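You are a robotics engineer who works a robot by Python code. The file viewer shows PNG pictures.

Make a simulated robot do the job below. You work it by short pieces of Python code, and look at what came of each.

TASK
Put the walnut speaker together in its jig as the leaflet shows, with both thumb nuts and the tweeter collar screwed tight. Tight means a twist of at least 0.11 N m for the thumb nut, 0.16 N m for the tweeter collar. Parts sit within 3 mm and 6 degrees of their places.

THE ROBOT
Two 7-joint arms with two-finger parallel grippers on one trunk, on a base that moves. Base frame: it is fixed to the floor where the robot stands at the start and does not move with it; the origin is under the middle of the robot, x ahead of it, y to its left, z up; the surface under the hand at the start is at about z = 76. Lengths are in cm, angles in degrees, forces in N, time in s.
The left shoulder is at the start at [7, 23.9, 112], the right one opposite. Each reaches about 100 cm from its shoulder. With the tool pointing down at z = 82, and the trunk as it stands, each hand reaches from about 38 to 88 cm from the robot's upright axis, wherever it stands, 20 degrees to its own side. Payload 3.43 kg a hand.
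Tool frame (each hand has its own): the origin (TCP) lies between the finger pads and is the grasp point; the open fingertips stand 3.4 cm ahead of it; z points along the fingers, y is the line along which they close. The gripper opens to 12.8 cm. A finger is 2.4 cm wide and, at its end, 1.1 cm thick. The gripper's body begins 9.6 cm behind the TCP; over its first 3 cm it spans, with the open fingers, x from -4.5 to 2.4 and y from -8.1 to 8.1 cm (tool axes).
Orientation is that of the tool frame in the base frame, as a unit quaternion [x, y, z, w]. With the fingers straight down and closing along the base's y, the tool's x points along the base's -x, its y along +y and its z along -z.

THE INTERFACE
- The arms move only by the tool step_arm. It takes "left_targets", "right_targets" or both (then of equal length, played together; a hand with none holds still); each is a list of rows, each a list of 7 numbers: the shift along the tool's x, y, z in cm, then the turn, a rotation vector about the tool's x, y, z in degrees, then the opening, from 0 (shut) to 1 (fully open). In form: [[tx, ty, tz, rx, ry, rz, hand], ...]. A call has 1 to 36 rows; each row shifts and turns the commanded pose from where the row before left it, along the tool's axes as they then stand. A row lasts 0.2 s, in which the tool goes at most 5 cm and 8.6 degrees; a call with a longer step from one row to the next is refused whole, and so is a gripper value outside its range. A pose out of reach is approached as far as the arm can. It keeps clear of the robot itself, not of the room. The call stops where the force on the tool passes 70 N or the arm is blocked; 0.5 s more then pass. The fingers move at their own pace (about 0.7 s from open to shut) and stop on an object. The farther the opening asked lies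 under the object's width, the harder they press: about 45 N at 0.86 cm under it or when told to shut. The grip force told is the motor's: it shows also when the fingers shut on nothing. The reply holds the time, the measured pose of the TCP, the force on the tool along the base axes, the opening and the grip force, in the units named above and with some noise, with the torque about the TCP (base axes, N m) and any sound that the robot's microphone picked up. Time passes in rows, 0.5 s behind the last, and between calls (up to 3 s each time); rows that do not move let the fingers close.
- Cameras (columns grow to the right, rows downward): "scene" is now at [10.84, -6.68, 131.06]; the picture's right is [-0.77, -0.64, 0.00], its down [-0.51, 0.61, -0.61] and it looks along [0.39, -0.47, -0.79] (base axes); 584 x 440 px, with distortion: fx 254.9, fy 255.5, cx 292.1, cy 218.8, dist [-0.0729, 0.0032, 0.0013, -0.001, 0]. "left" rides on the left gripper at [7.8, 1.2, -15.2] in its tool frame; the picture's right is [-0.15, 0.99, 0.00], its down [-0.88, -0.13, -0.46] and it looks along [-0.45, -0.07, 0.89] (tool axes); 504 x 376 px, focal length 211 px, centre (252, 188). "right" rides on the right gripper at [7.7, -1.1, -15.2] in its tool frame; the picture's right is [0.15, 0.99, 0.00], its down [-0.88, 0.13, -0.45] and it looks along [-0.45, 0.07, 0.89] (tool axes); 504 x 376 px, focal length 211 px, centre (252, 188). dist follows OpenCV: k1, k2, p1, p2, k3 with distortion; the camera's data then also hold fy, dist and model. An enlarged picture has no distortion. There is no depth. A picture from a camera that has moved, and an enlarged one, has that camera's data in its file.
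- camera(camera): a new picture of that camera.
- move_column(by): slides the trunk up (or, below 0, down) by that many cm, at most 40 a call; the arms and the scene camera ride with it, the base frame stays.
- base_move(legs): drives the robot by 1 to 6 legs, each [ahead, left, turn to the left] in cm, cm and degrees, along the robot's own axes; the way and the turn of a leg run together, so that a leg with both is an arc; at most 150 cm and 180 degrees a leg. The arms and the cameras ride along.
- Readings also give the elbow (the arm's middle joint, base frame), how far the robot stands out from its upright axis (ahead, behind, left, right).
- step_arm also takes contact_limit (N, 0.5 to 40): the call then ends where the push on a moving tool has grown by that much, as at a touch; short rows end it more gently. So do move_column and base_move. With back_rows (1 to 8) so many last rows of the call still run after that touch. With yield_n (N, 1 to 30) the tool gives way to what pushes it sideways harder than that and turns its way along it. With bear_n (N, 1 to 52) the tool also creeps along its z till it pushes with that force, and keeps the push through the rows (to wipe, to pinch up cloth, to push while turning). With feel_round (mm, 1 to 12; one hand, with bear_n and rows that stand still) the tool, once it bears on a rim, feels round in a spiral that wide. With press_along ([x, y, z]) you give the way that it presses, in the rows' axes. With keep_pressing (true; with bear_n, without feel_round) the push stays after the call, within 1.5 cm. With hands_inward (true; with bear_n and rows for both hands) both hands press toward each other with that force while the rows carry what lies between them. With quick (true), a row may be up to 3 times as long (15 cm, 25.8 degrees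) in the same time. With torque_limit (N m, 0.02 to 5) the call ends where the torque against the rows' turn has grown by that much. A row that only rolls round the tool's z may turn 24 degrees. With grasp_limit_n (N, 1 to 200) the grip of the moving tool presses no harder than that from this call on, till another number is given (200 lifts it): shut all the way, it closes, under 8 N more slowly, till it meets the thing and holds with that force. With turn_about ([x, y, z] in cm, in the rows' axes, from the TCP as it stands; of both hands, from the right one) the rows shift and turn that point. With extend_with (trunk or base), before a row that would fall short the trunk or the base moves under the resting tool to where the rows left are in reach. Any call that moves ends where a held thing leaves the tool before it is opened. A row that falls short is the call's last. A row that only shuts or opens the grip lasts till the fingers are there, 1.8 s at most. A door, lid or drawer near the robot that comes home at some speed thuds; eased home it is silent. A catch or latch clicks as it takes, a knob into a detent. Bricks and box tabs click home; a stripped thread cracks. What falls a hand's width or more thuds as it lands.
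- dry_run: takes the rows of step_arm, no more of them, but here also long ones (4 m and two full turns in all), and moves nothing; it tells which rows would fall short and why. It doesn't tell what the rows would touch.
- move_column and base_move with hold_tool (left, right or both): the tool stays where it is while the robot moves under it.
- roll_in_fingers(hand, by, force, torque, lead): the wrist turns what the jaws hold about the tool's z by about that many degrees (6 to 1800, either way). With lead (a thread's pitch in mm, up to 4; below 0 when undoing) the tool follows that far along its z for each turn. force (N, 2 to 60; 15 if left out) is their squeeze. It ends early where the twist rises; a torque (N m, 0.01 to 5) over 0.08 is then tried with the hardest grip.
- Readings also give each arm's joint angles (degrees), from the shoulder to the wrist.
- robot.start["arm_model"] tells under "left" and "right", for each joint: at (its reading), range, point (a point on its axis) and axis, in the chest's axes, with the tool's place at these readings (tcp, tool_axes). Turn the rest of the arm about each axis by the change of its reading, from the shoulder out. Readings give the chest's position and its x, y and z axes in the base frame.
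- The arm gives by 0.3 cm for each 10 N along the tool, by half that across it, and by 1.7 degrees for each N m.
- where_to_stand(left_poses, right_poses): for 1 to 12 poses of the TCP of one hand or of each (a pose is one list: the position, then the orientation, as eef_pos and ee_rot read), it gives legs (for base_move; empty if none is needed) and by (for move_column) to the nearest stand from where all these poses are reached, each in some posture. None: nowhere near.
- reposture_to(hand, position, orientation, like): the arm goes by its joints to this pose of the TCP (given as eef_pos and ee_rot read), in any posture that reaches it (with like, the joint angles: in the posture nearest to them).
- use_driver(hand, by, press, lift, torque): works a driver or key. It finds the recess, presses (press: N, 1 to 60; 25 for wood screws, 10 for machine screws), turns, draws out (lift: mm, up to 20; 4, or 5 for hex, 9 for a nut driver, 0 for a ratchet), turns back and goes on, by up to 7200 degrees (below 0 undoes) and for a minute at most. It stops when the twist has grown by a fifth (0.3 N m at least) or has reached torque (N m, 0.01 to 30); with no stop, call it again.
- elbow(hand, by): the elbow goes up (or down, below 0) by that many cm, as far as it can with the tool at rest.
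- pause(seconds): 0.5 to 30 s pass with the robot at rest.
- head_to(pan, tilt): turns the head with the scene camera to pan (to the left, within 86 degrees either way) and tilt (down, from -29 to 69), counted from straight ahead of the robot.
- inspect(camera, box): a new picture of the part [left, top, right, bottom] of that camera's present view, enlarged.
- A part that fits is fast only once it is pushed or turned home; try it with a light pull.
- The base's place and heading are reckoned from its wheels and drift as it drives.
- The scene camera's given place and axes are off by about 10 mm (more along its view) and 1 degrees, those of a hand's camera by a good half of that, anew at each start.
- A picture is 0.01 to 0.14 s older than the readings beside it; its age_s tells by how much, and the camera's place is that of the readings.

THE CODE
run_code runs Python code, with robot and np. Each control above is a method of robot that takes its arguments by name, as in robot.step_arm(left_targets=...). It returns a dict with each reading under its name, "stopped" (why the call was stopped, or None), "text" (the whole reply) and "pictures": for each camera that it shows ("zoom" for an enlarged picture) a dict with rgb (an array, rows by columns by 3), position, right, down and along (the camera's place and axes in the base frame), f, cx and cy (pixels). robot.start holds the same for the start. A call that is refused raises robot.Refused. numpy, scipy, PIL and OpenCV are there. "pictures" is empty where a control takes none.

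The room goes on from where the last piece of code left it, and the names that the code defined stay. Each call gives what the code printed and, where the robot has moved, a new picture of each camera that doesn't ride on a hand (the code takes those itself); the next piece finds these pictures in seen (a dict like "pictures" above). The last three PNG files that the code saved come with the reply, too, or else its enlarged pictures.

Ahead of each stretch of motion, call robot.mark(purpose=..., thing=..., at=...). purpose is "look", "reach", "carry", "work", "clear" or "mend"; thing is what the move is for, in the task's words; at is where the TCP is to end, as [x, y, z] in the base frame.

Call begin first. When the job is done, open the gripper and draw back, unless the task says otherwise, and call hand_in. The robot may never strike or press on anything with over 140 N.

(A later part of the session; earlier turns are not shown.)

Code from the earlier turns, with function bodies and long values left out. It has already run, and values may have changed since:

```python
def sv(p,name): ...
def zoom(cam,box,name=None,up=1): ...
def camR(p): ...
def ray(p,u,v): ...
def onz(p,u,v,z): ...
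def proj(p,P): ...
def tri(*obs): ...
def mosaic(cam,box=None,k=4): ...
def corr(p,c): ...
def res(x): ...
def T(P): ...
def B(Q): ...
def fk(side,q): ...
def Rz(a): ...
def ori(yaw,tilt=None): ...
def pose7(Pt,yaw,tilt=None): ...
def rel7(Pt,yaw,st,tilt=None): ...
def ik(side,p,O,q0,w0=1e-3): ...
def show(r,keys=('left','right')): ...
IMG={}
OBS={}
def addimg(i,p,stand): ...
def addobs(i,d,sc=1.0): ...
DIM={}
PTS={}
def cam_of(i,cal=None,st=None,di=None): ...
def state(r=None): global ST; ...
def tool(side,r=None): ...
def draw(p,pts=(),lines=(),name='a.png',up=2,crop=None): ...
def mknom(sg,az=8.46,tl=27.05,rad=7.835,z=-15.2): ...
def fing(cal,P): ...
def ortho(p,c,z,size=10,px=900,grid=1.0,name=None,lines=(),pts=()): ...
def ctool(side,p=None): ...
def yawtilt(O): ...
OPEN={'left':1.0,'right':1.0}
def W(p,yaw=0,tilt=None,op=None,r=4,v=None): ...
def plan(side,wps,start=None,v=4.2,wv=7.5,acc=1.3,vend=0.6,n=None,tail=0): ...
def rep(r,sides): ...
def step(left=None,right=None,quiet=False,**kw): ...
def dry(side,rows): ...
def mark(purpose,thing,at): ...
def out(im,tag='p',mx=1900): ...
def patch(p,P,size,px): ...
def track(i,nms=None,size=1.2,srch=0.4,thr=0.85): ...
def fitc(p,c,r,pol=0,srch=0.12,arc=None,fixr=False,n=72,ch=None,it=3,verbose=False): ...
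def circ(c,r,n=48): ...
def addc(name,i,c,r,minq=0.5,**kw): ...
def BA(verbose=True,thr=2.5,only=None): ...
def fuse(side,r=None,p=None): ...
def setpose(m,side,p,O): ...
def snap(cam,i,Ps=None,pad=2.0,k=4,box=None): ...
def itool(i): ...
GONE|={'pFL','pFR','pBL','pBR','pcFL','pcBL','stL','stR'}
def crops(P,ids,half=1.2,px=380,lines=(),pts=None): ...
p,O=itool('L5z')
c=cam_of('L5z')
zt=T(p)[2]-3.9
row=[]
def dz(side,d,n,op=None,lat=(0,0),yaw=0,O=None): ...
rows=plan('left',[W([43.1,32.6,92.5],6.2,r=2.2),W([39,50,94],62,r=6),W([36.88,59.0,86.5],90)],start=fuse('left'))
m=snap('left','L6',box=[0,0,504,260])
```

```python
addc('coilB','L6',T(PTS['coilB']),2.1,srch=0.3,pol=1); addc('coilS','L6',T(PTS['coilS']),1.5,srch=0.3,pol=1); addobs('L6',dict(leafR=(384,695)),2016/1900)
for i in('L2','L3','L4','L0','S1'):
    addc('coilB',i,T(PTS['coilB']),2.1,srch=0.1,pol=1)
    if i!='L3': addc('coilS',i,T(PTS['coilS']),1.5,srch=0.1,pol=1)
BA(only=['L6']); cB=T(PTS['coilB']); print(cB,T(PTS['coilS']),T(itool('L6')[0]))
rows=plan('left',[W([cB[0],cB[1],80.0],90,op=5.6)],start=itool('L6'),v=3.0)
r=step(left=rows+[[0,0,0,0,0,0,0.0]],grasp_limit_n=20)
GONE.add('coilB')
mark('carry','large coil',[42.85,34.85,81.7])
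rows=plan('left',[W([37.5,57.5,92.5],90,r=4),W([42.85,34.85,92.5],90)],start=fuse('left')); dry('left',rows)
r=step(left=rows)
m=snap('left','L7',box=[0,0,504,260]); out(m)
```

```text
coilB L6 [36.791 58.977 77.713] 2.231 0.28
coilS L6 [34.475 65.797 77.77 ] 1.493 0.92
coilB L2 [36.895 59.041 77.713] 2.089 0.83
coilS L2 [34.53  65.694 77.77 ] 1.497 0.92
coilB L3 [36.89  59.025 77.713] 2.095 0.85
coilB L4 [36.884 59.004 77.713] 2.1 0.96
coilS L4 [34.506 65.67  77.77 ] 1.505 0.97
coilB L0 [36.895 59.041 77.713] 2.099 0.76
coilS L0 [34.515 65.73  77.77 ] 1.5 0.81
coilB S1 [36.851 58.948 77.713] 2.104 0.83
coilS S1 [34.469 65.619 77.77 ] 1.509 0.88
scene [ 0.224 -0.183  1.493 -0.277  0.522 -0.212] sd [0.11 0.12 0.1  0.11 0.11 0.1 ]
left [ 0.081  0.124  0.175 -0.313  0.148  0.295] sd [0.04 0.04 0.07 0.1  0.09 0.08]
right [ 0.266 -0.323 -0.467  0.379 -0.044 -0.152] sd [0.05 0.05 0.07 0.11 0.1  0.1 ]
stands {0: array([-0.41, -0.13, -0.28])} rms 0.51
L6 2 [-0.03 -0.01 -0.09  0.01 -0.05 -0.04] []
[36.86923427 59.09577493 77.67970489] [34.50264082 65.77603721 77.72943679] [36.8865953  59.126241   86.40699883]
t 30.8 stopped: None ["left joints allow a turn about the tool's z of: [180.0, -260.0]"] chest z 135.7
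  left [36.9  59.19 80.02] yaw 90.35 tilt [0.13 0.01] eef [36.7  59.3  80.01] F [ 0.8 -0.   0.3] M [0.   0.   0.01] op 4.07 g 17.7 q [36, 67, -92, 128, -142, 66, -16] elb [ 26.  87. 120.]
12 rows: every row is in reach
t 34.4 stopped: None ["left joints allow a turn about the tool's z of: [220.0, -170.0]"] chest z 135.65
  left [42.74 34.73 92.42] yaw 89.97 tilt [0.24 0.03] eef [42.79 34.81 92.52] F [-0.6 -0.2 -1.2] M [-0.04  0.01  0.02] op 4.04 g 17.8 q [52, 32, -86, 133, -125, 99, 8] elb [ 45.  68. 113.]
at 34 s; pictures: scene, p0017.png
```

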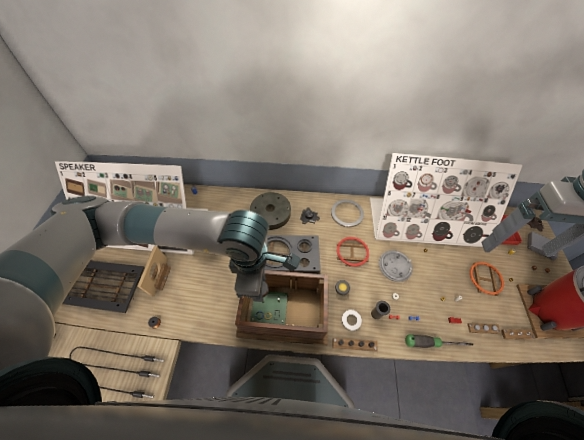

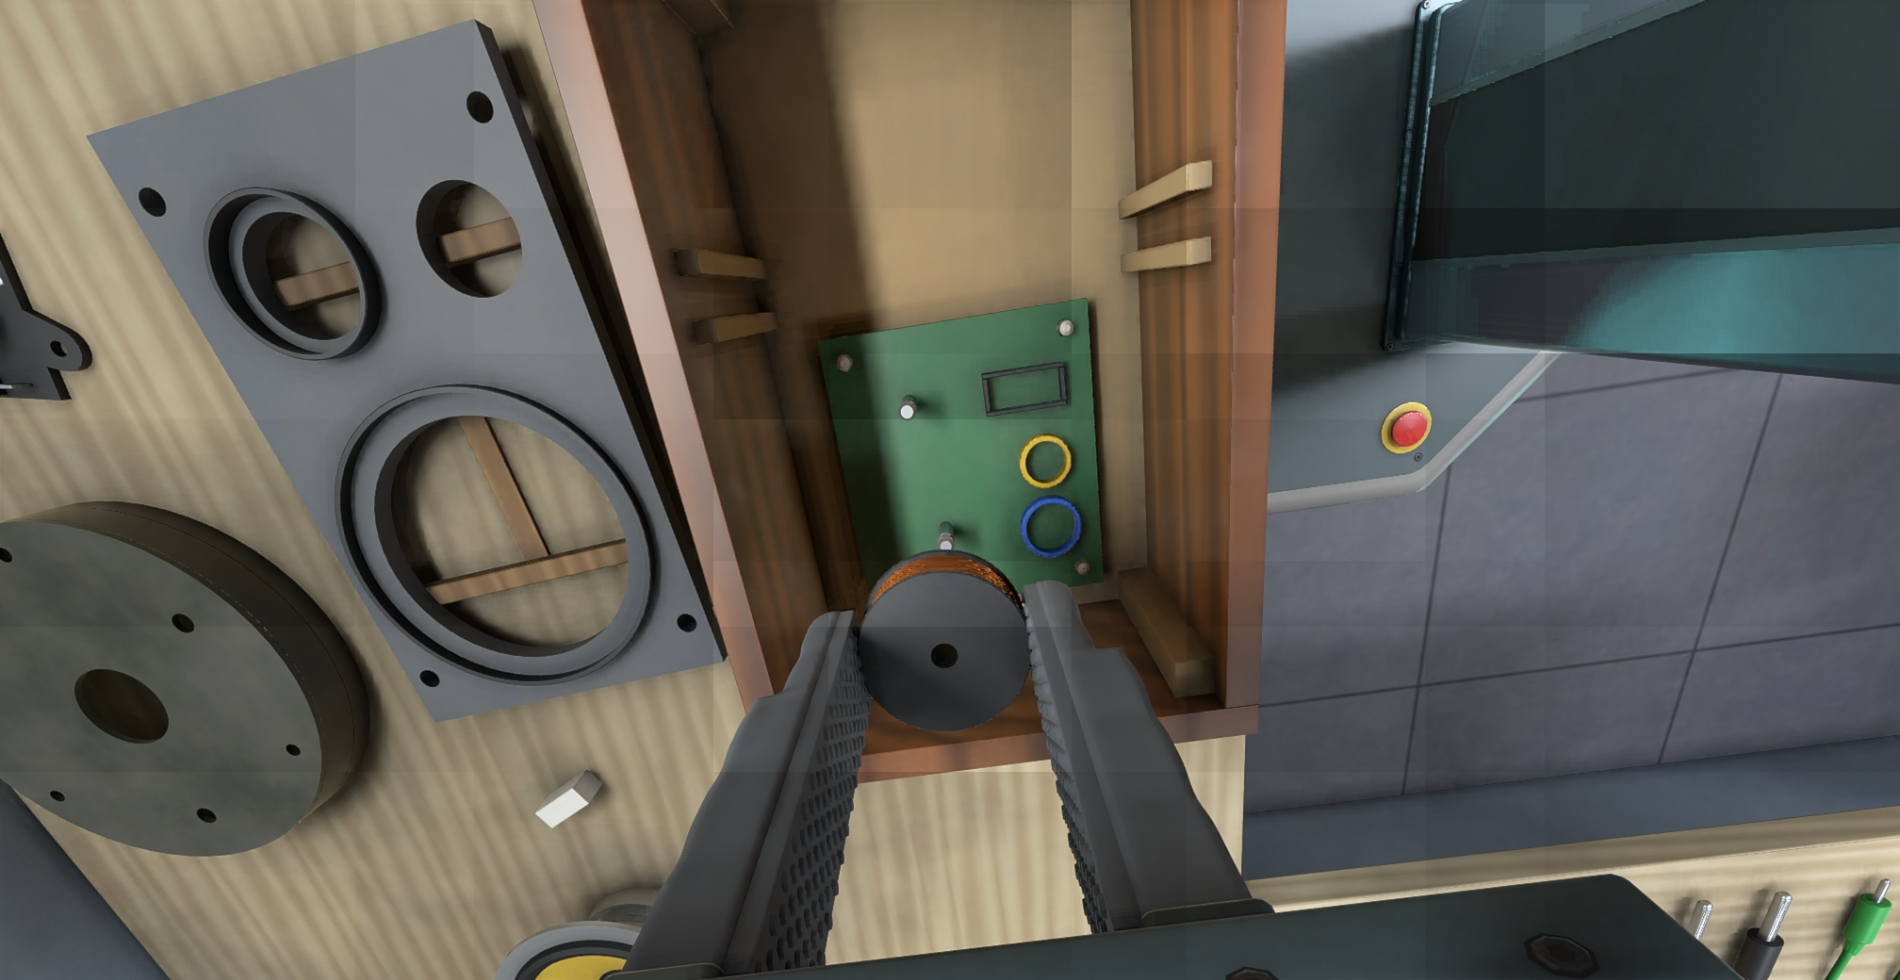

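```python
print(track('L7',['bhBL','bhBR','bhFR','bhFL','k1','k2','k4','k5','k6','bBR','bBL']))
addobs('L7',dict(cFL=(1257,733),ciFL=(1226,708)),2016/1900)
ms=snap('scene','S2',box=[200,190,420,350],k=5)
print(track('S2',['bhBL','bhBR','bhFR','k1','k2','k3','k4','k5','k6','bBR','bBL','conn','ps1','ps2','kb1','kb2','cFR','cBR','cFL','nut2']))
BA(only=['L7','S2'])
for i in('L7','S2'):
    addc('sL',i,[42.85,34.85,80.0],0.21,srch=0.18,pol=-1); addc('sR',i,[43.33,30.27,80.0],0.21,srch=0.18,pol=-1)
    addc('sockB',i,[39.0,35.3,78.0],1.12,srch=0.12,pol=-1,ch=[-1,-0.5,1.5]); addc('sockY',i,[39.0,32.9,78.0],0.92,srch=0.12,pol=-1,ch=[1.5,0,-1.5])
out(np.vstack([crops([42.85,34.85,80.0],['L7','S2'],px=500),crops([43.33,30.27,80.0],['L7','S2'],px=500)]))
# stud heights and places relative to the board, from the pictures taken on the bench
for i in('L2','L0','S1'):
    addc('stL',i,T(PTS['stL']),0.21,srch=0.12,pol=-1); addc('stR',i,T(PTS['stR']),0.21,srch=0.12,pol=-1)
BA(verbose=False)
for n in('stL','stR','pFL','pFR','pBL','pBR','sL','sR','sockB','sockY','soFL','soFR','soBL','soBR'):
    if n in PTS: print(n,T(PTS[n]).round(3))
```

```text
[('bhBL', 0.99, np.float32(0.12), np.float32(0.04)), ('bhBR', 0.99, np.float32(0.06), np.float32(0.02)), ('bhFR', 0.99, np.float32(0.11), np.float32(0.06)), ('bhFL', 0.99, np.float32(0.03), np.float32(0.04)), ('k1', 0.98, np.float32(0.22), np.float32(0.03)), ('k4', 0.98, np.float32(0.21), np.float32(0.06)), ('k5', 0.98, np.float32(0.28), np.float32(-0.0)), ('k6', 0.98, np.float32(0.05), np.float32(0.06)), ('bBR', 0.97, np.float32(0.08), np.float32(0.01)), ('bBL', 0.94, np.float32(0.13), np.float32(0.07))]
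[('bhBR', 0.95, np.float32(0.07), np.float32(-0.07)), ('bhFR', 0.99, np.float32(0.02), np.float32(0.05)), ('k1', 0.99, np.float32(0.09), np.float32(0.03)), ('k2', 0.99, np.float32(0.1), np.float32(-0.01)), ('k3', 0.99, np.float32(0.13), np.float32(0.03)), ('k5', 0.99, np.float32(0.13), np.float32(-0.02)), ('k6', 0.99, np.float32(-0.07), np.float32(0.02)), ('bBR', 0.96, np.float32(0.13), np.float32(0.02)), ('conn', 0.95, np.float32(0.09), np.float32(0.03)), ('ps1', 0.99, np.float32(-0.02), np.float32(0.04)), ('kb1', 0.98, np.float32(-0.07), np.float32(0.03)), ('kb2', 0.97, np.float32(-0.04), np.float32(0.03)), ('cFR', 0.91, np.float32(-0.04), np.float32(0.04)), ('nut2', 1.0, np.float32(0.0), np.float32(0.02))]
scene [ 0.218 -0.177  1.513 -0.267  0.528 -0.214] sd [0.11 0.12 0.1  0.1  0.09 0.09]
left [ 0.082  0.11   0.161 -0.336  0.148  0.291] sd [0.04 0.04 0.07 0.09 0.08 0.08]
right [ 0.268 -0.324 -0.482  0.37  -0.048 -0.158] sd [0.05 0.05 0.07 0.1  0.1  0.09]
stands {0: array([-0.41, -0.11, -0.27])} rms 0.52
L7 12 [-0.04 -0.1   0.03  0.02 -0.01  0.  ] []
S2 14 [ 0.    0.    0.06 -0.01  0.01 -0.  ] []
sL L7 [42.776 34.862 80.   ] 0.195 0.75
sR L7 [43.344 30.254 80.   ] 0.204 1.0
sockB L7 [38.868 35.341 78.   ] 1.129 0.9
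sockY L7 [38.854 32.914 78.   ] 0.932 0.85
sL S2 [42.773 34.652 80.   ] 0.233 0.46
sR S2 [43.367 30.245 80.   ] 0.207 1.0
sockB S2 [38.95  35.305 78.   ] 1.12 0.83
sockY S2 [38.931 32.906 78.   ] 0.923 0.86
stL L2 [42.456 50.517 78.367] 0.202 1.0
stR L2 [42.919 45.904 78.568] 0.208 1.0
stL L0 [42.476 50.538 78.367] 0.205 0.96
stR L0 [42.93  45.903 78.568] 0.208 1.0
stL S1 [42.447 50.58  78.367] 0.204 0.74
stR S1 [42.913 45.879 78.568] 0.2 0.99
stL [42.405 50.508 78.545]
stR [42.939 45.9   78.508]
pFL [37.432 52.788 76.124]
pFR [37.289 44.399 76.044]
pBL [45.015 52.647 76.14 ]
pBR [44.906 44.267 76.011]
sR [43.338 30.242 80.1  ]
sockB [38.892 35.271 78.247]
sockY [38.876 32.871 78.22 ]
soFL [37.817 37.122 77.437]
soFR [37.72  28.736 77.414]
soBL [45.396 37.062 77.435]
soBR [45.313 28.665 77.418]
at 34 s; pictures: p0018.png
```

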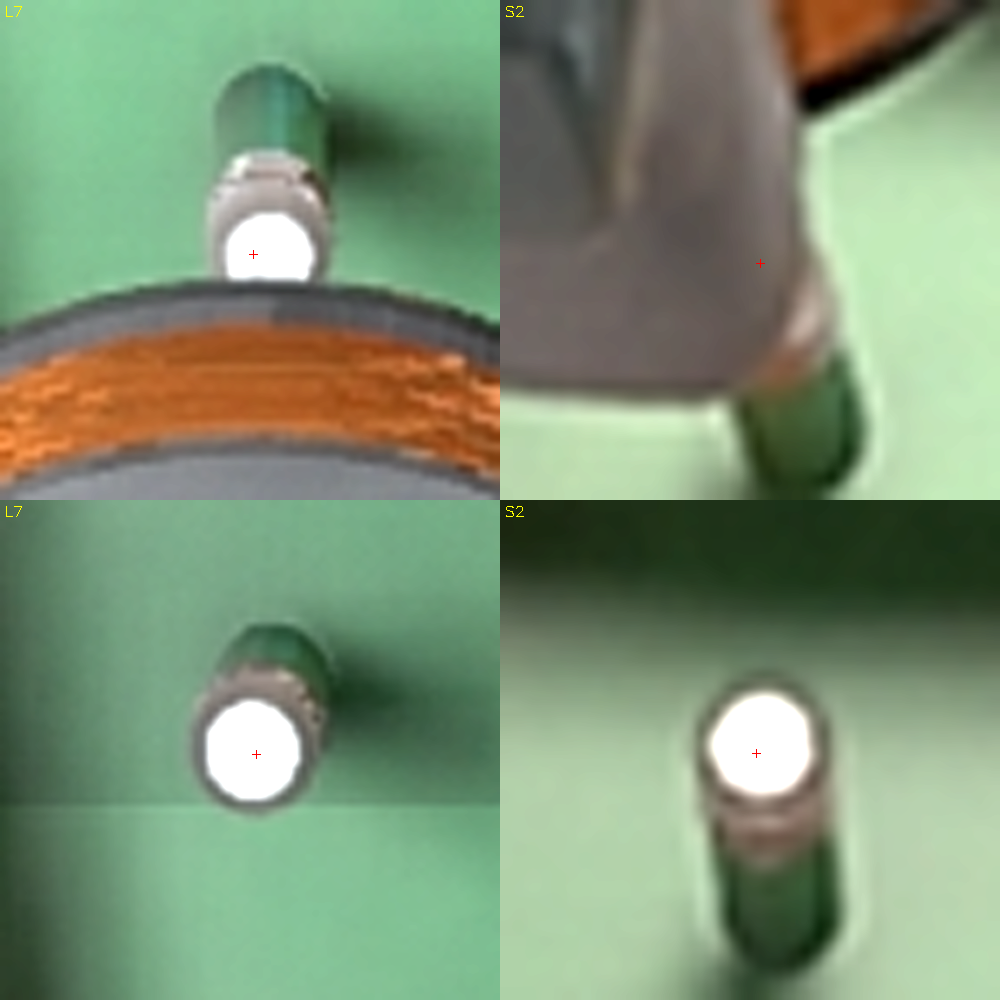

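```python
def held(i,r,depth,off=(0,0),srch=0.15,pol=0,arc=None,scale=True,ch=None):
    "offset (table axes) of a level circle of radius r held about depth below the TCP"
    p,O=itool(i); p=T(p); c=cam_of(i); cc,rr,q=fitc(c,p+[off[0],off[1],-depth],r,srch=srch,pol=pol,arc=arc,ch=ch)
    o=T(c['position']); c2=o+(cc-o)*(r/rr) if scale else cc
    print('held',(cc-p).round(3),'r',round(rr,3),'q',round(q,2),'scaled',(c2-p).round(3)); return c2-p,cc,rr
p,O=itool('L7'); print(T(p),yawtilt(O))
o1,c1,r1=held('L7',2.1,2.3,pol=0,srch=0.15); o2,c2,r2=held('L7',0.33,2.3,pol=1,srch=0.15,scale=False)
o3,c3,r3=held('L7',2.1,4.1,pol=0,srch=0.12,arc=(215,325),scale=False)
c7=cam_of('L7'); sL=fitc(c7,[42.8,34.85,80.07],0.2,pol=-1,arc=(170,370))[0]; sR=fitc(c7,[43.34,30.25,80.07],0.2,pol=-1)[0]; print(sL,sR)
out(crops(c1,['L7'],half=3,px=900,lines=[circ(c1,r1),circ(c2,r2),circ(c1-[0,0,1.8],2.1),circ(sL,0.2)]))
```

```text
[42.79862899 34.68654081 92.39519713] (np.float64(89.8858861079123), array([ 0.15012669, -0.00181278,  0.        ]))
held [-0.014 -0.084 -2.3  ] r 2.082 q 0.71 scaled [-0.003 -0.018 -2.453]
held [-0.015 -0.056 -2.3  ] r 0.323 q 1.0 scaled [-0.015 -0.056 -2.3  ]
held [-1.0e-03 -2.9e-02 -4.1e+00] r 2.102 q 0.99 scaled [-1.0e-03 -2.9e-02 -4.1e+00]
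[42.77604199 34.85076834 80.07      ] [43.33964361 30.24580909 80.07      ]
at 34 s; pictures: p0019.png
```

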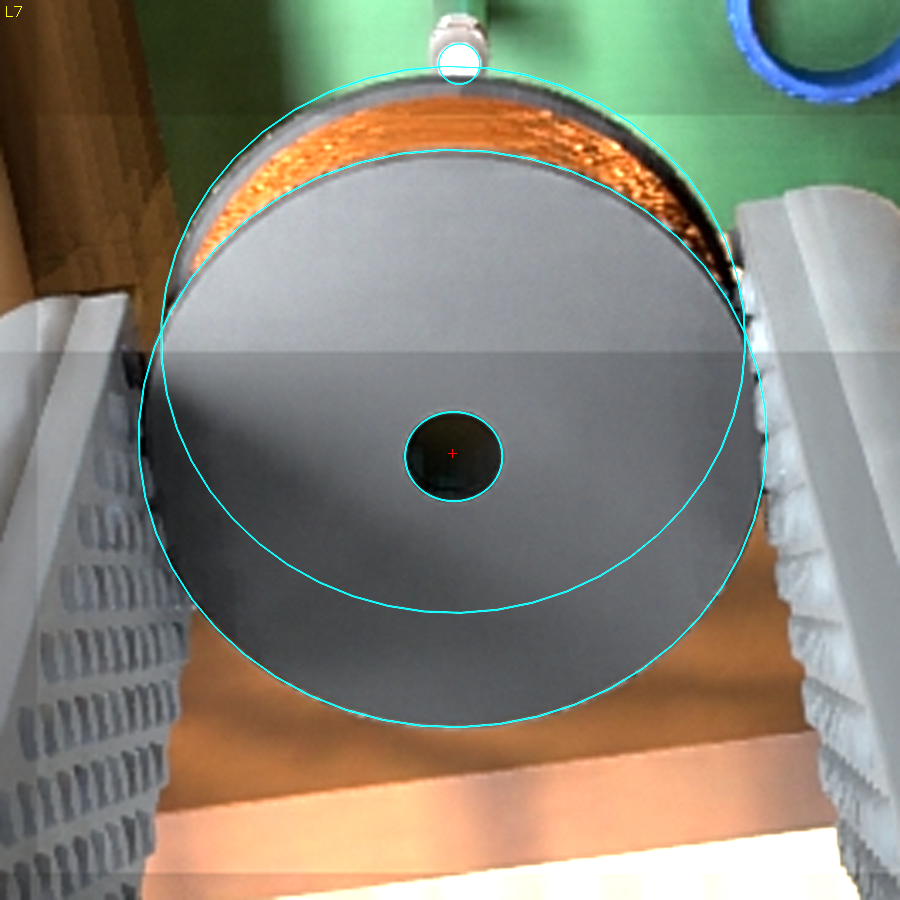

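```python
OBS['sL']={'L7':tuple(proj(c7,B(sL))[0])}
rows=plan('left',[W([42.785,34.89,84.8],90)],start=itool('L7'),v=3.0,vend=0.4)
r=step(left=rows)
m=snap('left','L8',box=[100,0,400,220])
LM={'sR':dict(r=0.2,pol=-1),'sockB':dict(r=1.12,pol=-1,ch=[-1,-0.5,1.5]),'sockY':dict(r=0.92,pol=-1,ch=[1.5,0,-1.5])}
def loc(i,names,trk=(),srch=0.2):
    for n in names:
        d=dict(LM[n]); rr=d.pop('r'); addc(n,i,T(PTS[n]),rr,srch=min(srch,rr*0.9),**d)
    if trk: print(track(i,list(trk)))
    BA(verbose=False); p,O=itool(i); print(i,'tool',T(p).round(3),np.round(yawtilt(O)[0],2),yawtilt(O)[1].round(2),'DIM',DIM[i].round(2)); return T(p)
p=loc('L8',['sR','sockB','sockY']); print(T(PTS['sR']),T(onz(cam_of('L7'),*OBS['sL']['L7'],T(PTS['sR'])[2]))); out(m)
```

```text
t 35.8 stopped: None ["left joints allow a turn about the tool's z of: [210.0, -200.0]"] chest z 135.66
  left [42.92 34.97 84.84] yaw 89.91 tilt [0.11 0.03] eef [42.81 35.1  84.76] F [ 0.5 -0.5 -1.2] M [-0.01  0.01  0.  ] op 4.04 g 17.1 q [47, 32, -90, 125, -133, 92, 3] elb [ 42.  69. 110.]
sR L8 [43.249 30.364 80.1  ] 0.202 1.0
sockB L8 [38.859 35.367 78.247] 1.174 0.38
sockY L8 [38.766 33.008 78.22 ] 0.921 0.86
L8 tool [42.933 34.953 84.776] 89.87 [ 0.08 -0.02  0.  ] DIM [-0.07 -0.07 -0.01  0.03 -0.03 -0.01]
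[43.31257696 30.25278505 80.15811488] [42.75175238 34.84504728 80.15811488]
at 36 s; pictures: scene, p0020.png
```

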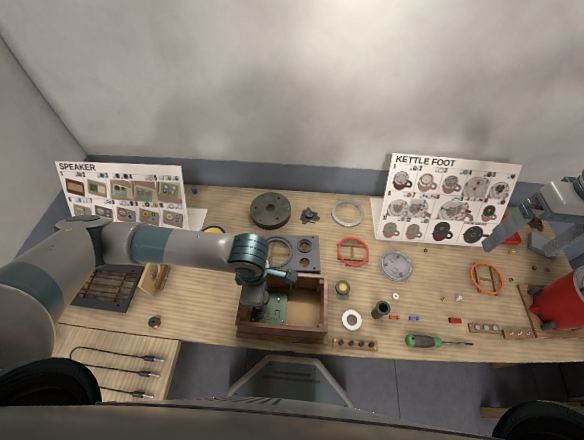

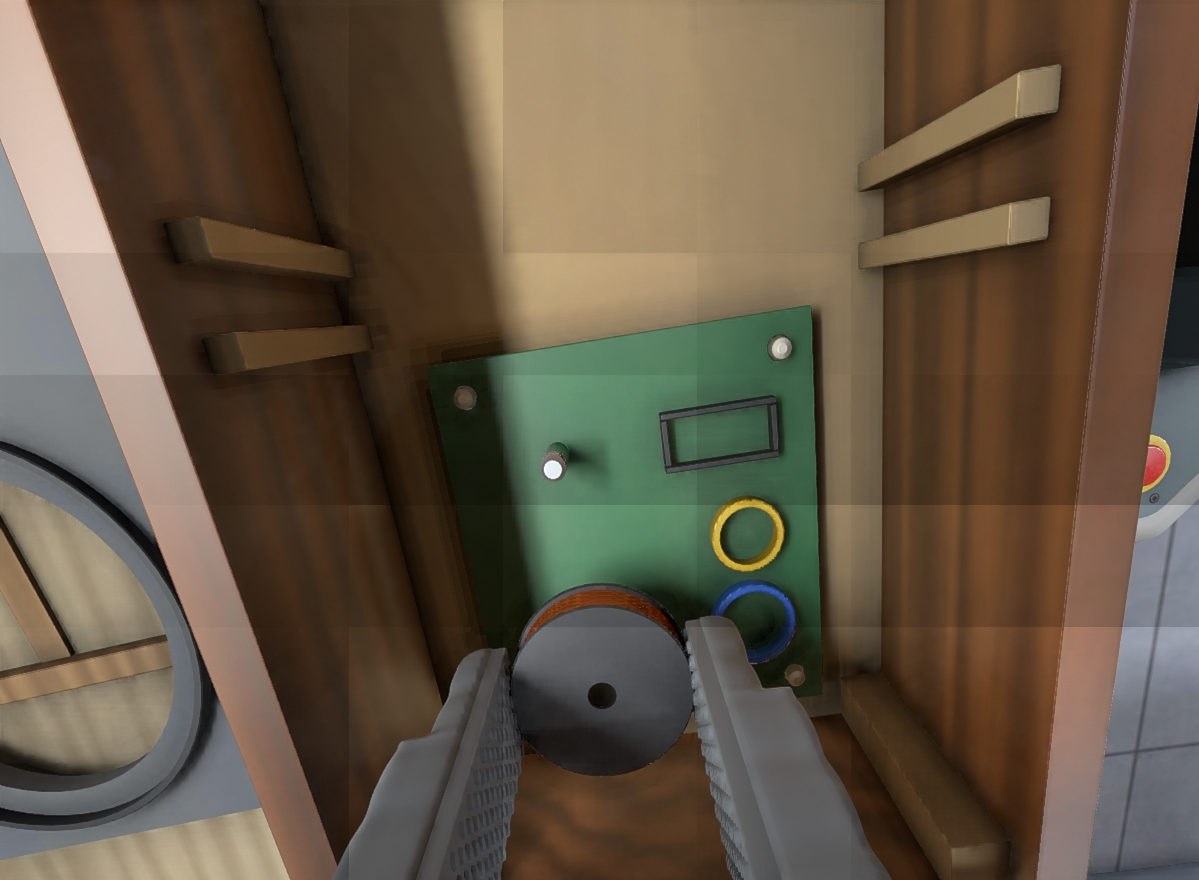

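```python
rows=dz('left',0.25,2,lat=(-0.17,-0.07))+dz('left',3.1,9)
r=step(left=rows,contact_limit=4)
m=snap('left','L9',box=[100,0,400,220]); p=loc('L9',['sR','sockY']); out(m)
```

```text
t 38.8 stopped: stopped in row 11 (left hand): the force on the tool changed by as much as was asked; the commanded pose now lies on the row's line, as far along as the tool got ["left joints allow a turn about the tool's z of: [210.0, -210.0]", "stopped in row 11 (left hand): the force on the tool changed by as much as was asked; the commanded pose now lies on the row's line, as far along as the tool got"] chest z 135.65
  left [42.64 34.9  81.82] yaw 89.90 tilt [0.15 0.03] eef [42.55 34.84 81.84] F [ 0.9 -0.8 -1.3] M [-0.03 -0.02  0.  ] op 4.04 g 17.4 q [45, 32, -92, 122, -136, 89, 2] elb [ 41.  69. 109.]
sR L9 [43.194 30.224 80.158] 0.2 1.0
sockY L9 [38.742 32.841 78.314] 0.916 0.93
L9 tool [42.691 34.89  81.845] 89.86 [ 0.14 -0.02  0.  ] DIM [-0.08  0.04  0.   -0.01 -0.02 -0.  ]
at 39 s; pictures: scene, p0021.png
```

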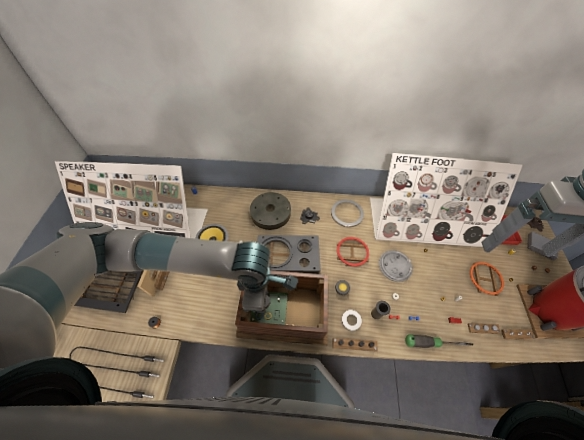

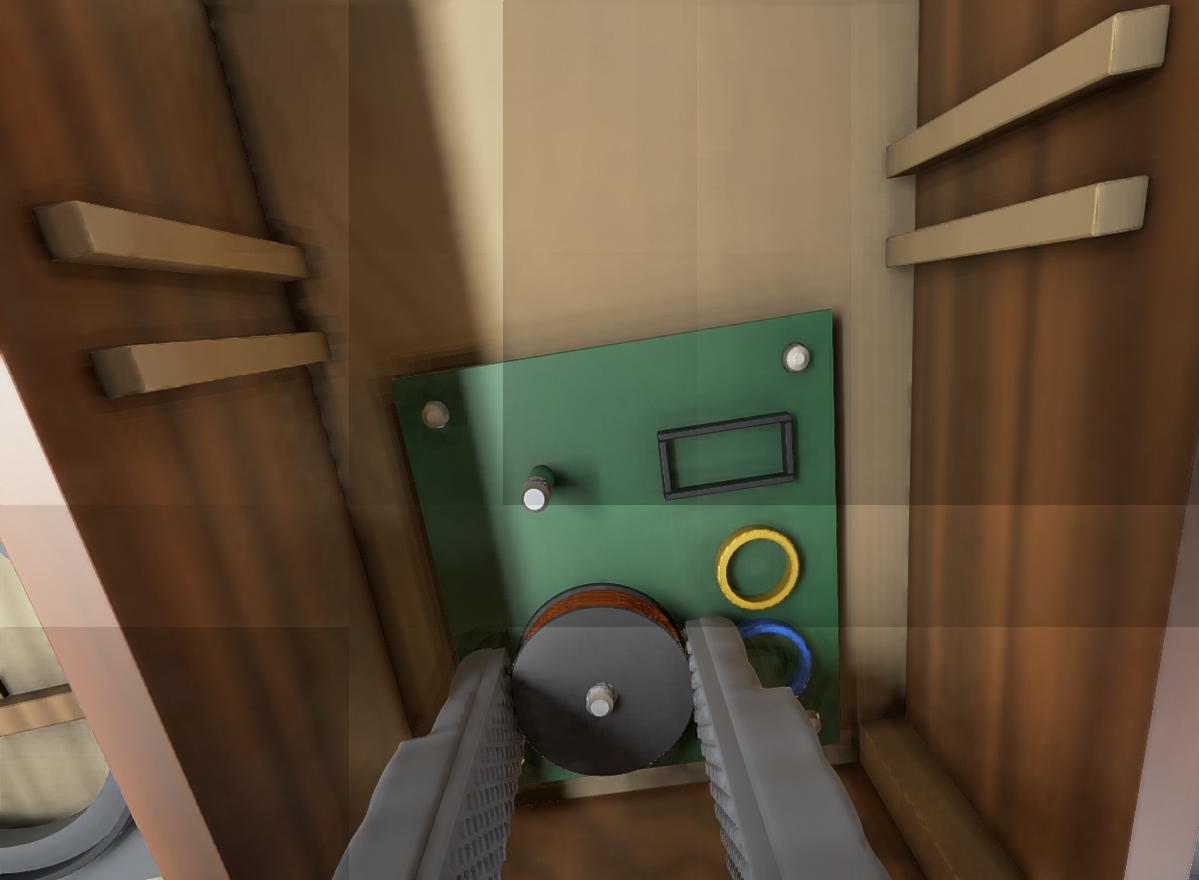

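```python
addc('sL','L9',[42.72,34.85,80.1],0.2,srch=0.12,pol=-1); LM['sL']=dict(r=0.2,pol=-1)
mark('clear','large coil',[42.7,34.9,92])
r=step(left=[[0,0,0,0,0,0,4.9/12.8]],quiet=True)
mark('reach','small coil',[34.5,65.75,80])
rows=plan('left',[W([42.7,34.9,92.5],90,r=2.2),W([38.5,50,92.8],90,r=8),W([34.5,65.2,87],90,r=3),W([34.5,65.75,84.5],90)],start=itool('L9')); dry('left',rows)
r=step(left=rows)
m=snap('left','L10',box=[130,60,380,220]); c=addc('coilS','L10',T(PTS['coilS']),1.5,srch=0.25,pol=1); out(m); print(T(itool('L10')[0]))
```

```text
sL L9 [42.737 34.863 80.1  ] 0.2 1.0
14 rows: every row is in reach
t 43.3 stopped: None ["left joints allow a turn about the tool's z of: [150.0, -200.0]"] chest z 135.65
  left [34.36 65.87 84.45] yaw 90.34 tilt [ 0.07 -0.17] eef [34.46 65.69 84.45] F [0.5 0.3 1.2] M [ 0.05  0.05 -0.04] op 4.95 g 0.1 q [36, 80, -91, 132, -138, 60, -23] elb [ 21.  91. 127.]
coilS L10 [34.404 65.895 77.786] 1.492 0.78
[34.41337314 65.78351419 84.4513222 ]
at 43 s; pictures: scene, p0022.png
```

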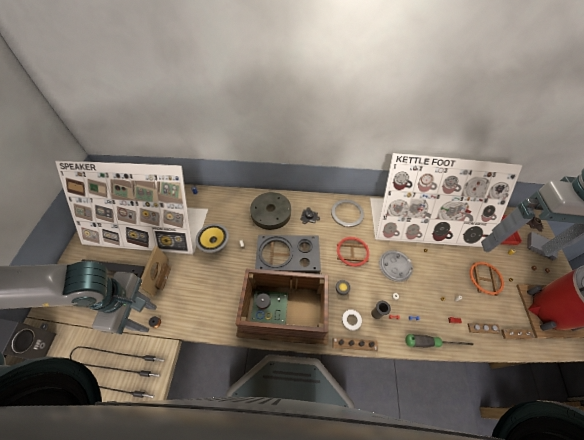

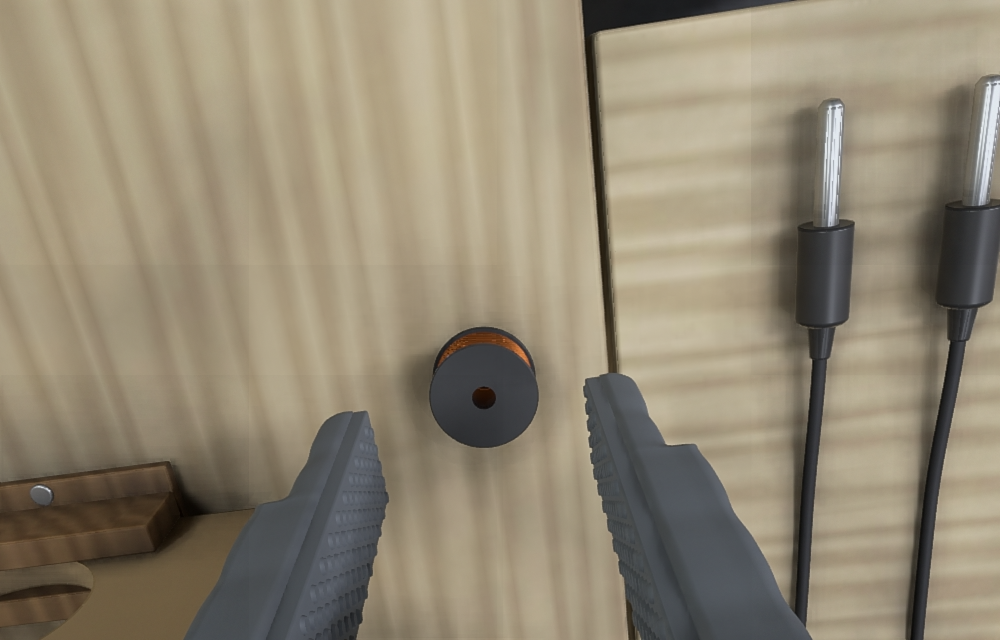

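```python
rows=plan('left',[W([c[0],c[1],80.12],90.3,op=4.4)],start=itool('L10'),v=2.5)
r=step(left=rows+[[0,0,0,0,0,0,0.0]]); GONE.add('coilS')
mark('carry','small coil',[43.3,30.25,81.8])
sR=T(PTS['sR'])
rows=plan('left',[W([35.2,63.5,92.6],90,r=4),W([39.5,48,92.8],90,r=8),W([sR[0],sR[1],92.3],90,r=3),W([sR[0],sR[1],85.0],90,v=3)],start=fuse('left'),vend=0.4); dry('left',rows)
r=step(left=rows)
m=snap('left','L11',box=[100,0,400,220]); out(m)
```

```text
t 45.3 stopped: None ["left joints allow a turn about the tool's z of: [170.0, -200.0]"] chest z 135.65
  left [34.4  65.83 80.16] yaw 90.37 tilt [0.07 0.19] eef [34.33 65.73 80.16] F [0.7 0.9 0.3] M [-0.01 -0.   -0.02] op 2.94 g 16.6 q [33, 76, -92, 126, -141, 57, -22] elb [ 22.  90. 124.]
16 rows: every row is in reach
t 49.4 stopped: None ["left joints allow a turn about the tool's z of: [220.0, -190.0]"] chest z 135.6
  left [43.22 30.28 85.11] yaw 89.84 tilt [-0.39 -0.1 ] eef [43.11 30.18 85.27] F [ 0.1 -0.2 -1. ] M [ 0.01  0.02 -0.03] op 2.94 g 16.4 q [47, 26, -90, 122, -133, 94, 5] elb [ 43.  64. 108.]
at 49 s; pictures: scene, p0023.png
```

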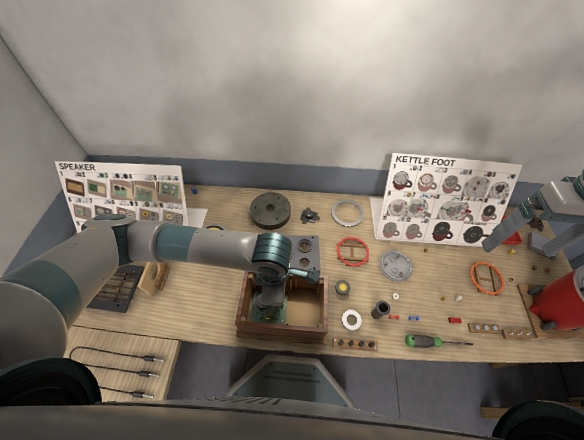

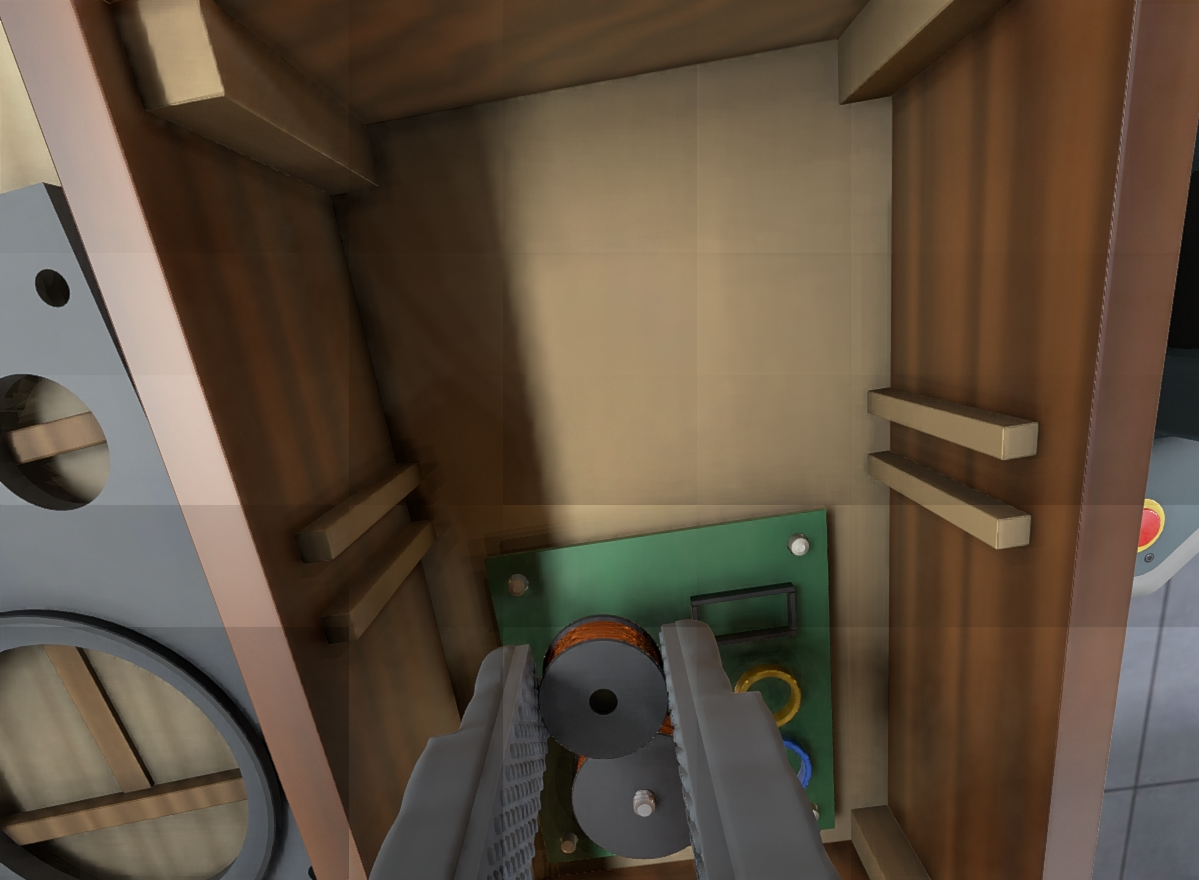

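```python
addobs('L8',dict(bdFR=(811,306),bdBR=(428,366),railFR=(1038,92),railFL=(1029,221)))
addobs('L9',dict(bdFR=(832,309),bdBR=(392,379),railFR=(1139,39),railFL=(1122,206)))
addobs('L7',dict(bdFR=(1086,298),bdBR=(818,341),railFR=(1200,175),railFL=(1199,250)),2016/1900)
addobs('L11',dict(bdFR=(826,509),bdBR=(485,557),railFR=(1020,441),railFL=(1013,531)))
addobs('L5',dict(railFR=(426,309),railFL=(534,304)),2016/1900)
BA(verbose=False)
for n in('bdFR','bdBR'):
    for i in('L7','L9','L11'): OBS[n].pop(i)
for i in('L7','L9','L11','S2'): print(track(i,['bdFR','bdBR'],size=0.9))
p=loc('L11',['sL'],trk=['bhFR']); BA(only=['L7','L8','L9','L11'])
for n in('sL','sR','bdFR','bdBR','railFR','railFL','railBR','railBL'): print(n,T(PTS[n]).round(3))
o2,c2,r2=held('L11',0.325,2.4,pol=1,srch=0.15,scale=False); o3,c3,r3=held('L11',1.5,4.2,pol=0,srch=0.12,arc=(205,335),scale=False)
p=T(itool('L11')[0]); print(T(PTS['sR'])-p-(o2+o3)/2)
```

```text
[('bdFR', 0.99, np.float32(0.01), np.float32(0.03))]
[('bdFR', 0.99, np.float32(0.02), np.float32(-0.01)), ('bdBR', 0.92, np.float32(-0.04), np.float32(0.08))]
[('bdFR', 0.97, np.float32(-0.11), np.float32(-0.08)), ('bdBR', 0.9, np.float32(-0.05), np.float32(0.06))]
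[('bdBR', 0.87, np.float32(-0.0), np.float32(-0.09))]
sL L11 [42.735 34.895 80.126] 0.201 1.0
[('bhFR', 0.99, np.float32(0.03), np.float32(-0.01))]
L11 tool [43.178 30.195 85.193] 89.82 [-0.39 -0.11  0.  ] DIM [-0.02 -0.03 -0.02  0.   -0.01  0.02]
scene [ 0.221 -0.177  1.471 -0.282  0.512 -0.211] sd [0.11 0.11 0.09 0.1  0.09 0.08]
left [ 0.073  0.099  0.122 -0.342  0.165  0.29 ] sd [0.04 0.04 0.06 0.09 0.08 0.07]
right [ 0.262 -0.321 -0.495  0.379 -0.027 -0.155] sd [0.05 0.05 0.07 0.1  0.1  0.09]
stands {0: array([-0.41, -0.08, -0.27])} rms 0.51
L7 19 [-0.01 -0.07  0.04  0.02  0.01  0.01] []
L8 6 [-0.05 -0.09 -0.01 -0.01 -0.   -0.02] []
L9 7 [-0.08  0.05 -0.01 -0.   -0.05 -0.01] []
L11 6 [-0.02 -0.03 -0.02  0.   -0.01  0.02] []
sL [42.732 34.829 80.207]
sR [43.294 30.253 80.116]
bdFR [36.756 27.946 77.092]
bdBR [45.995 27.816 77.551]
railFR [35.274 25.553 85.257]
railFL [35.276 27.096 85.251]
railBR [47.701 25.372 85.101]
railBL [47.718 26.942 85.102]
held [-0.008  0.1   -2.4  ] r 0.323 q 1.0 scaled [-0.008  0.1   -2.4  ]
held [ 2.0e-03  8.5e-02 -4.2e+00] r 1.471 q 0.89 scaled [ 2.0e-03  8.5e-02 -4.2e+00]
[ 0.11924487 -0.03402594 -1.77661075]
at 49 s; pictures: none, as the robot has not moved
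```

```python
rows=dz('left',0.4,2,lat=(0.11,-0.03))+dz('left',3.3,10)
r=step(left=rows,contact_limit=4)
m=snap('left','L12',box=[100,0,400,220]); out(m)
```

```text
t 52.5 stopped: stopped in row 12 (left hand): the force on the tool changed by as much as was asked; the commanded pose now lies on the row's line, as far along as the tool got ["left joints allow a turn about the tool's z of: [210.0, -210.0]", "stopped in row 12 (left hand): the force on the tool changed by as much as was asked; the commanded pose now lies on the row's line, as far along as the tool got"] chest z 135.59
  left [43.2  30.32 81.96] yaw 89.92 tilt [-0.34 -0.04] eef [43.17 30.25 82.  ] F [ 0.8 -1.7 -0.3] M [-0.03 -0.01 -0.01] op 2.94 g 16.4 q [45, 26, -91, 118, -136, 91, 3] elb [ 43.  64. 107.]
at 52 s; pictures: scene, p0024.png
```

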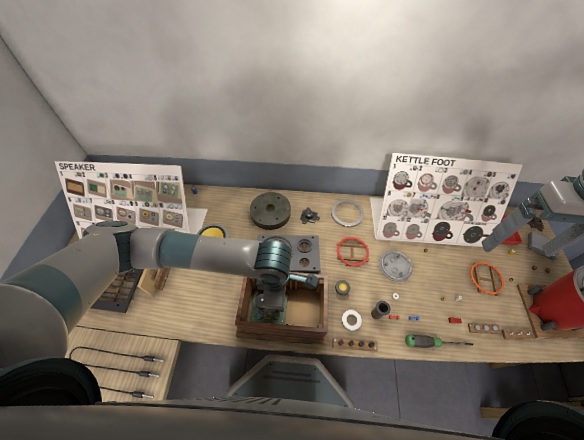

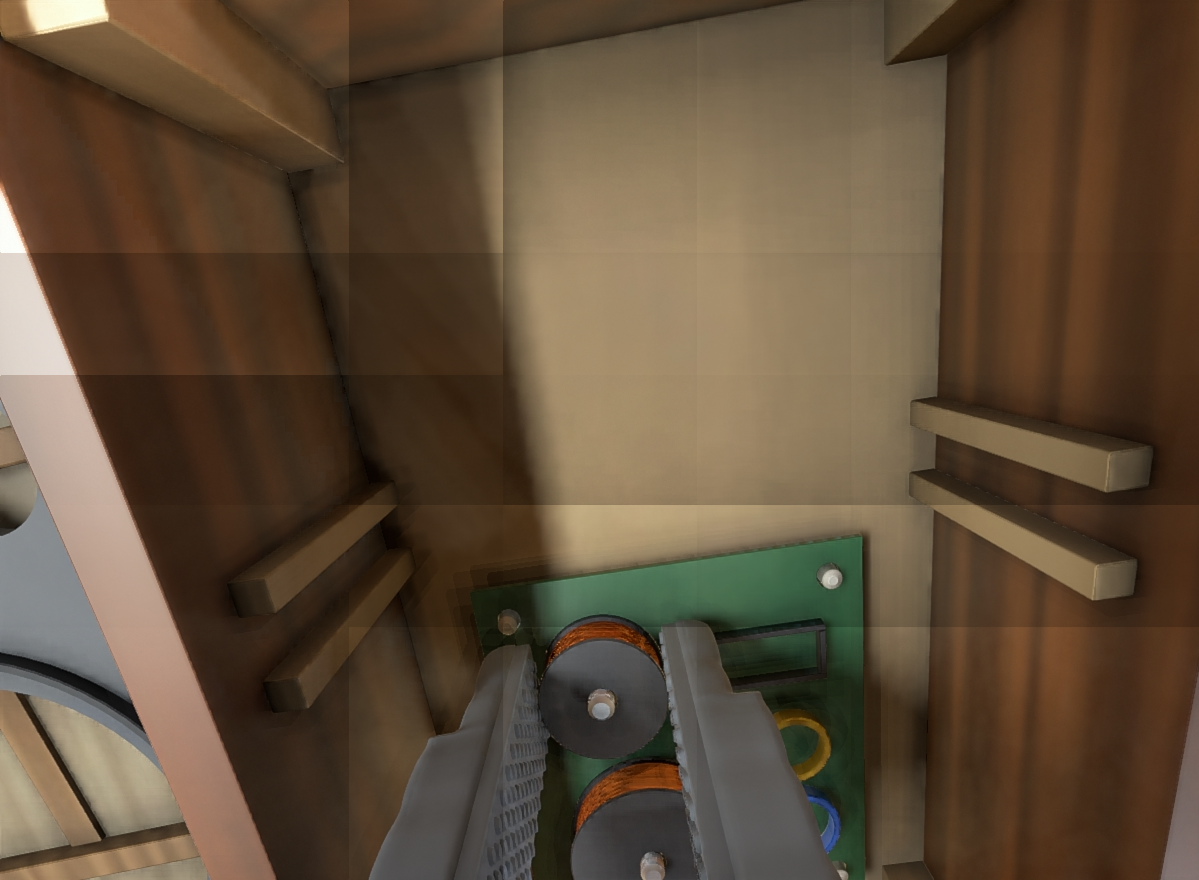

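```python
addc('sR','L12',T(PTS['sR']),0.2,srch=0.15,pol=-1); addc('sL','L12',T(PTS['sL']),0.2,srch=0.15,pol=-1); addobs('L12',dict(railFR=(1129,468),railFL=(1114,580)))
OBS['bdFR']={'L8':(811,306),'L9':(832,309),'L11':(826,509),'L12':(862,535),'L7':(1086*2016/1900,298*2016/1900)}
del OBS['bdBR'],PTS['bdBR']
BA(only=['L12']); print([(n,T(PTS[n]).round(3)) for n in('sL','sR','bdFR','nut2')])
mark('clear','small coil',[43.2,30.3,92])
r=step(left=[[0,0,0,0,0,0,3.8/12.8]],quiet=True)
n2=T(PTS['nut2'])
mark('reach','thumb nuts',[n2[0],n2[1],79.5])
rl=plan('left',[W([43.2,30.3,93],90,r=2.5),W([60,48,99],45,op=3.6)],start=itool('L12'))
rr=plan('right',[W([n2[0],n2[1]-1.5,92],0,op=4.5,r=5),W([n2[0],n2[1],84],0,op=3.6)],start=fuse('right'),n=len(rl))
dry('left',rl); dry('right',rr)
r=step(left=rl,right=rr)
m=snap('right','R2',box=[0,0,504,240]); out(m)
m=snap('left','L13',box=[0,0,504,280]); out(m)
```

```text
sR L12 [43.22  30.368 80.116] 0.2 1.0
sL L12 [42.682 34.737 80.207] 0.267 0.58
scene [ 0.224 -0.196  1.477 -0.298  0.513 -0.205] sd [0.11 0.11 0.09 0.1  0.09 0.08]
left [ 0.075  0.103  0.12  -0.327  0.159  0.291] sd [0.04 0.04 0.06 0.09 0.08 0.07]
right [ 0.26  -0.318 -0.495  0.389 -0.021 -0.148] sd [0.05 0.05 0.07 0.1  0.1  0.09]
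stands {0: array([-0.41, -0.08, -0.27])} rms 0.51
L12 5 [-0.06 -0.04 -0.04 -0.05 -0.01 -0.06] []
[('sL', array([42.737, 34.951, 79.907])), ('sR', array([43.261, 30.226, 80.339])), ('bdFR', array([36.887, 27.92 , 77.781])), ('nut2', array([47.44 , -5.334, 76.786]))]
12 rows: every row is in reach
12 rows: right hand would fall short: row 8, 9, 10, 11, 12 (row 8: joint 1, 2 at its end (1 is at the shoulder); short by 1.5 cm and 0.0 degrees; another posture of the arm reaches the last pose; with extend_with the robot looks for a place from which the rows are in reach)
t 55.3 stopped: None ['right hand out of reach, approached as far as the arm can: row 8 (row 8: joint 1, 2 at its end (1 is at the shoulder); short by 1.7 cm and 0.0 degrees)', "left joints allow a turn about the tool's z of: [140.0, -220.0]", "right joints allow a turn about the tool's z of: [70.0, -270.0]"] chest z 135.52
  left [54.27 41.89 96.76] yaw 60.34 tilt [0.08 0.21] eef [54.13 41.95 96.76] F [-0.2 -0.6 -0.5] M [-0.02  0.   -0.01] op 3.73 g 0.1 q [65, 42, -84, 123, -112, 91, -39] elb [ 45.  75. 122.]
  right [47.13 -7.78 93.  ] yaw -0.17 tilt [ 0.14 -0.08] eef [47.07 -7.66 93.07] F [ 0.9 -0.5  0. ] M [ 0.05 -0.05  0.  ] op 4.39 g 0.0 q [-66, 146, 11, 130, 54, -29, 101] elb [ 47. -23. 147.]
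at 55 s; pictures: scene, p0025.png, p0026.png
```

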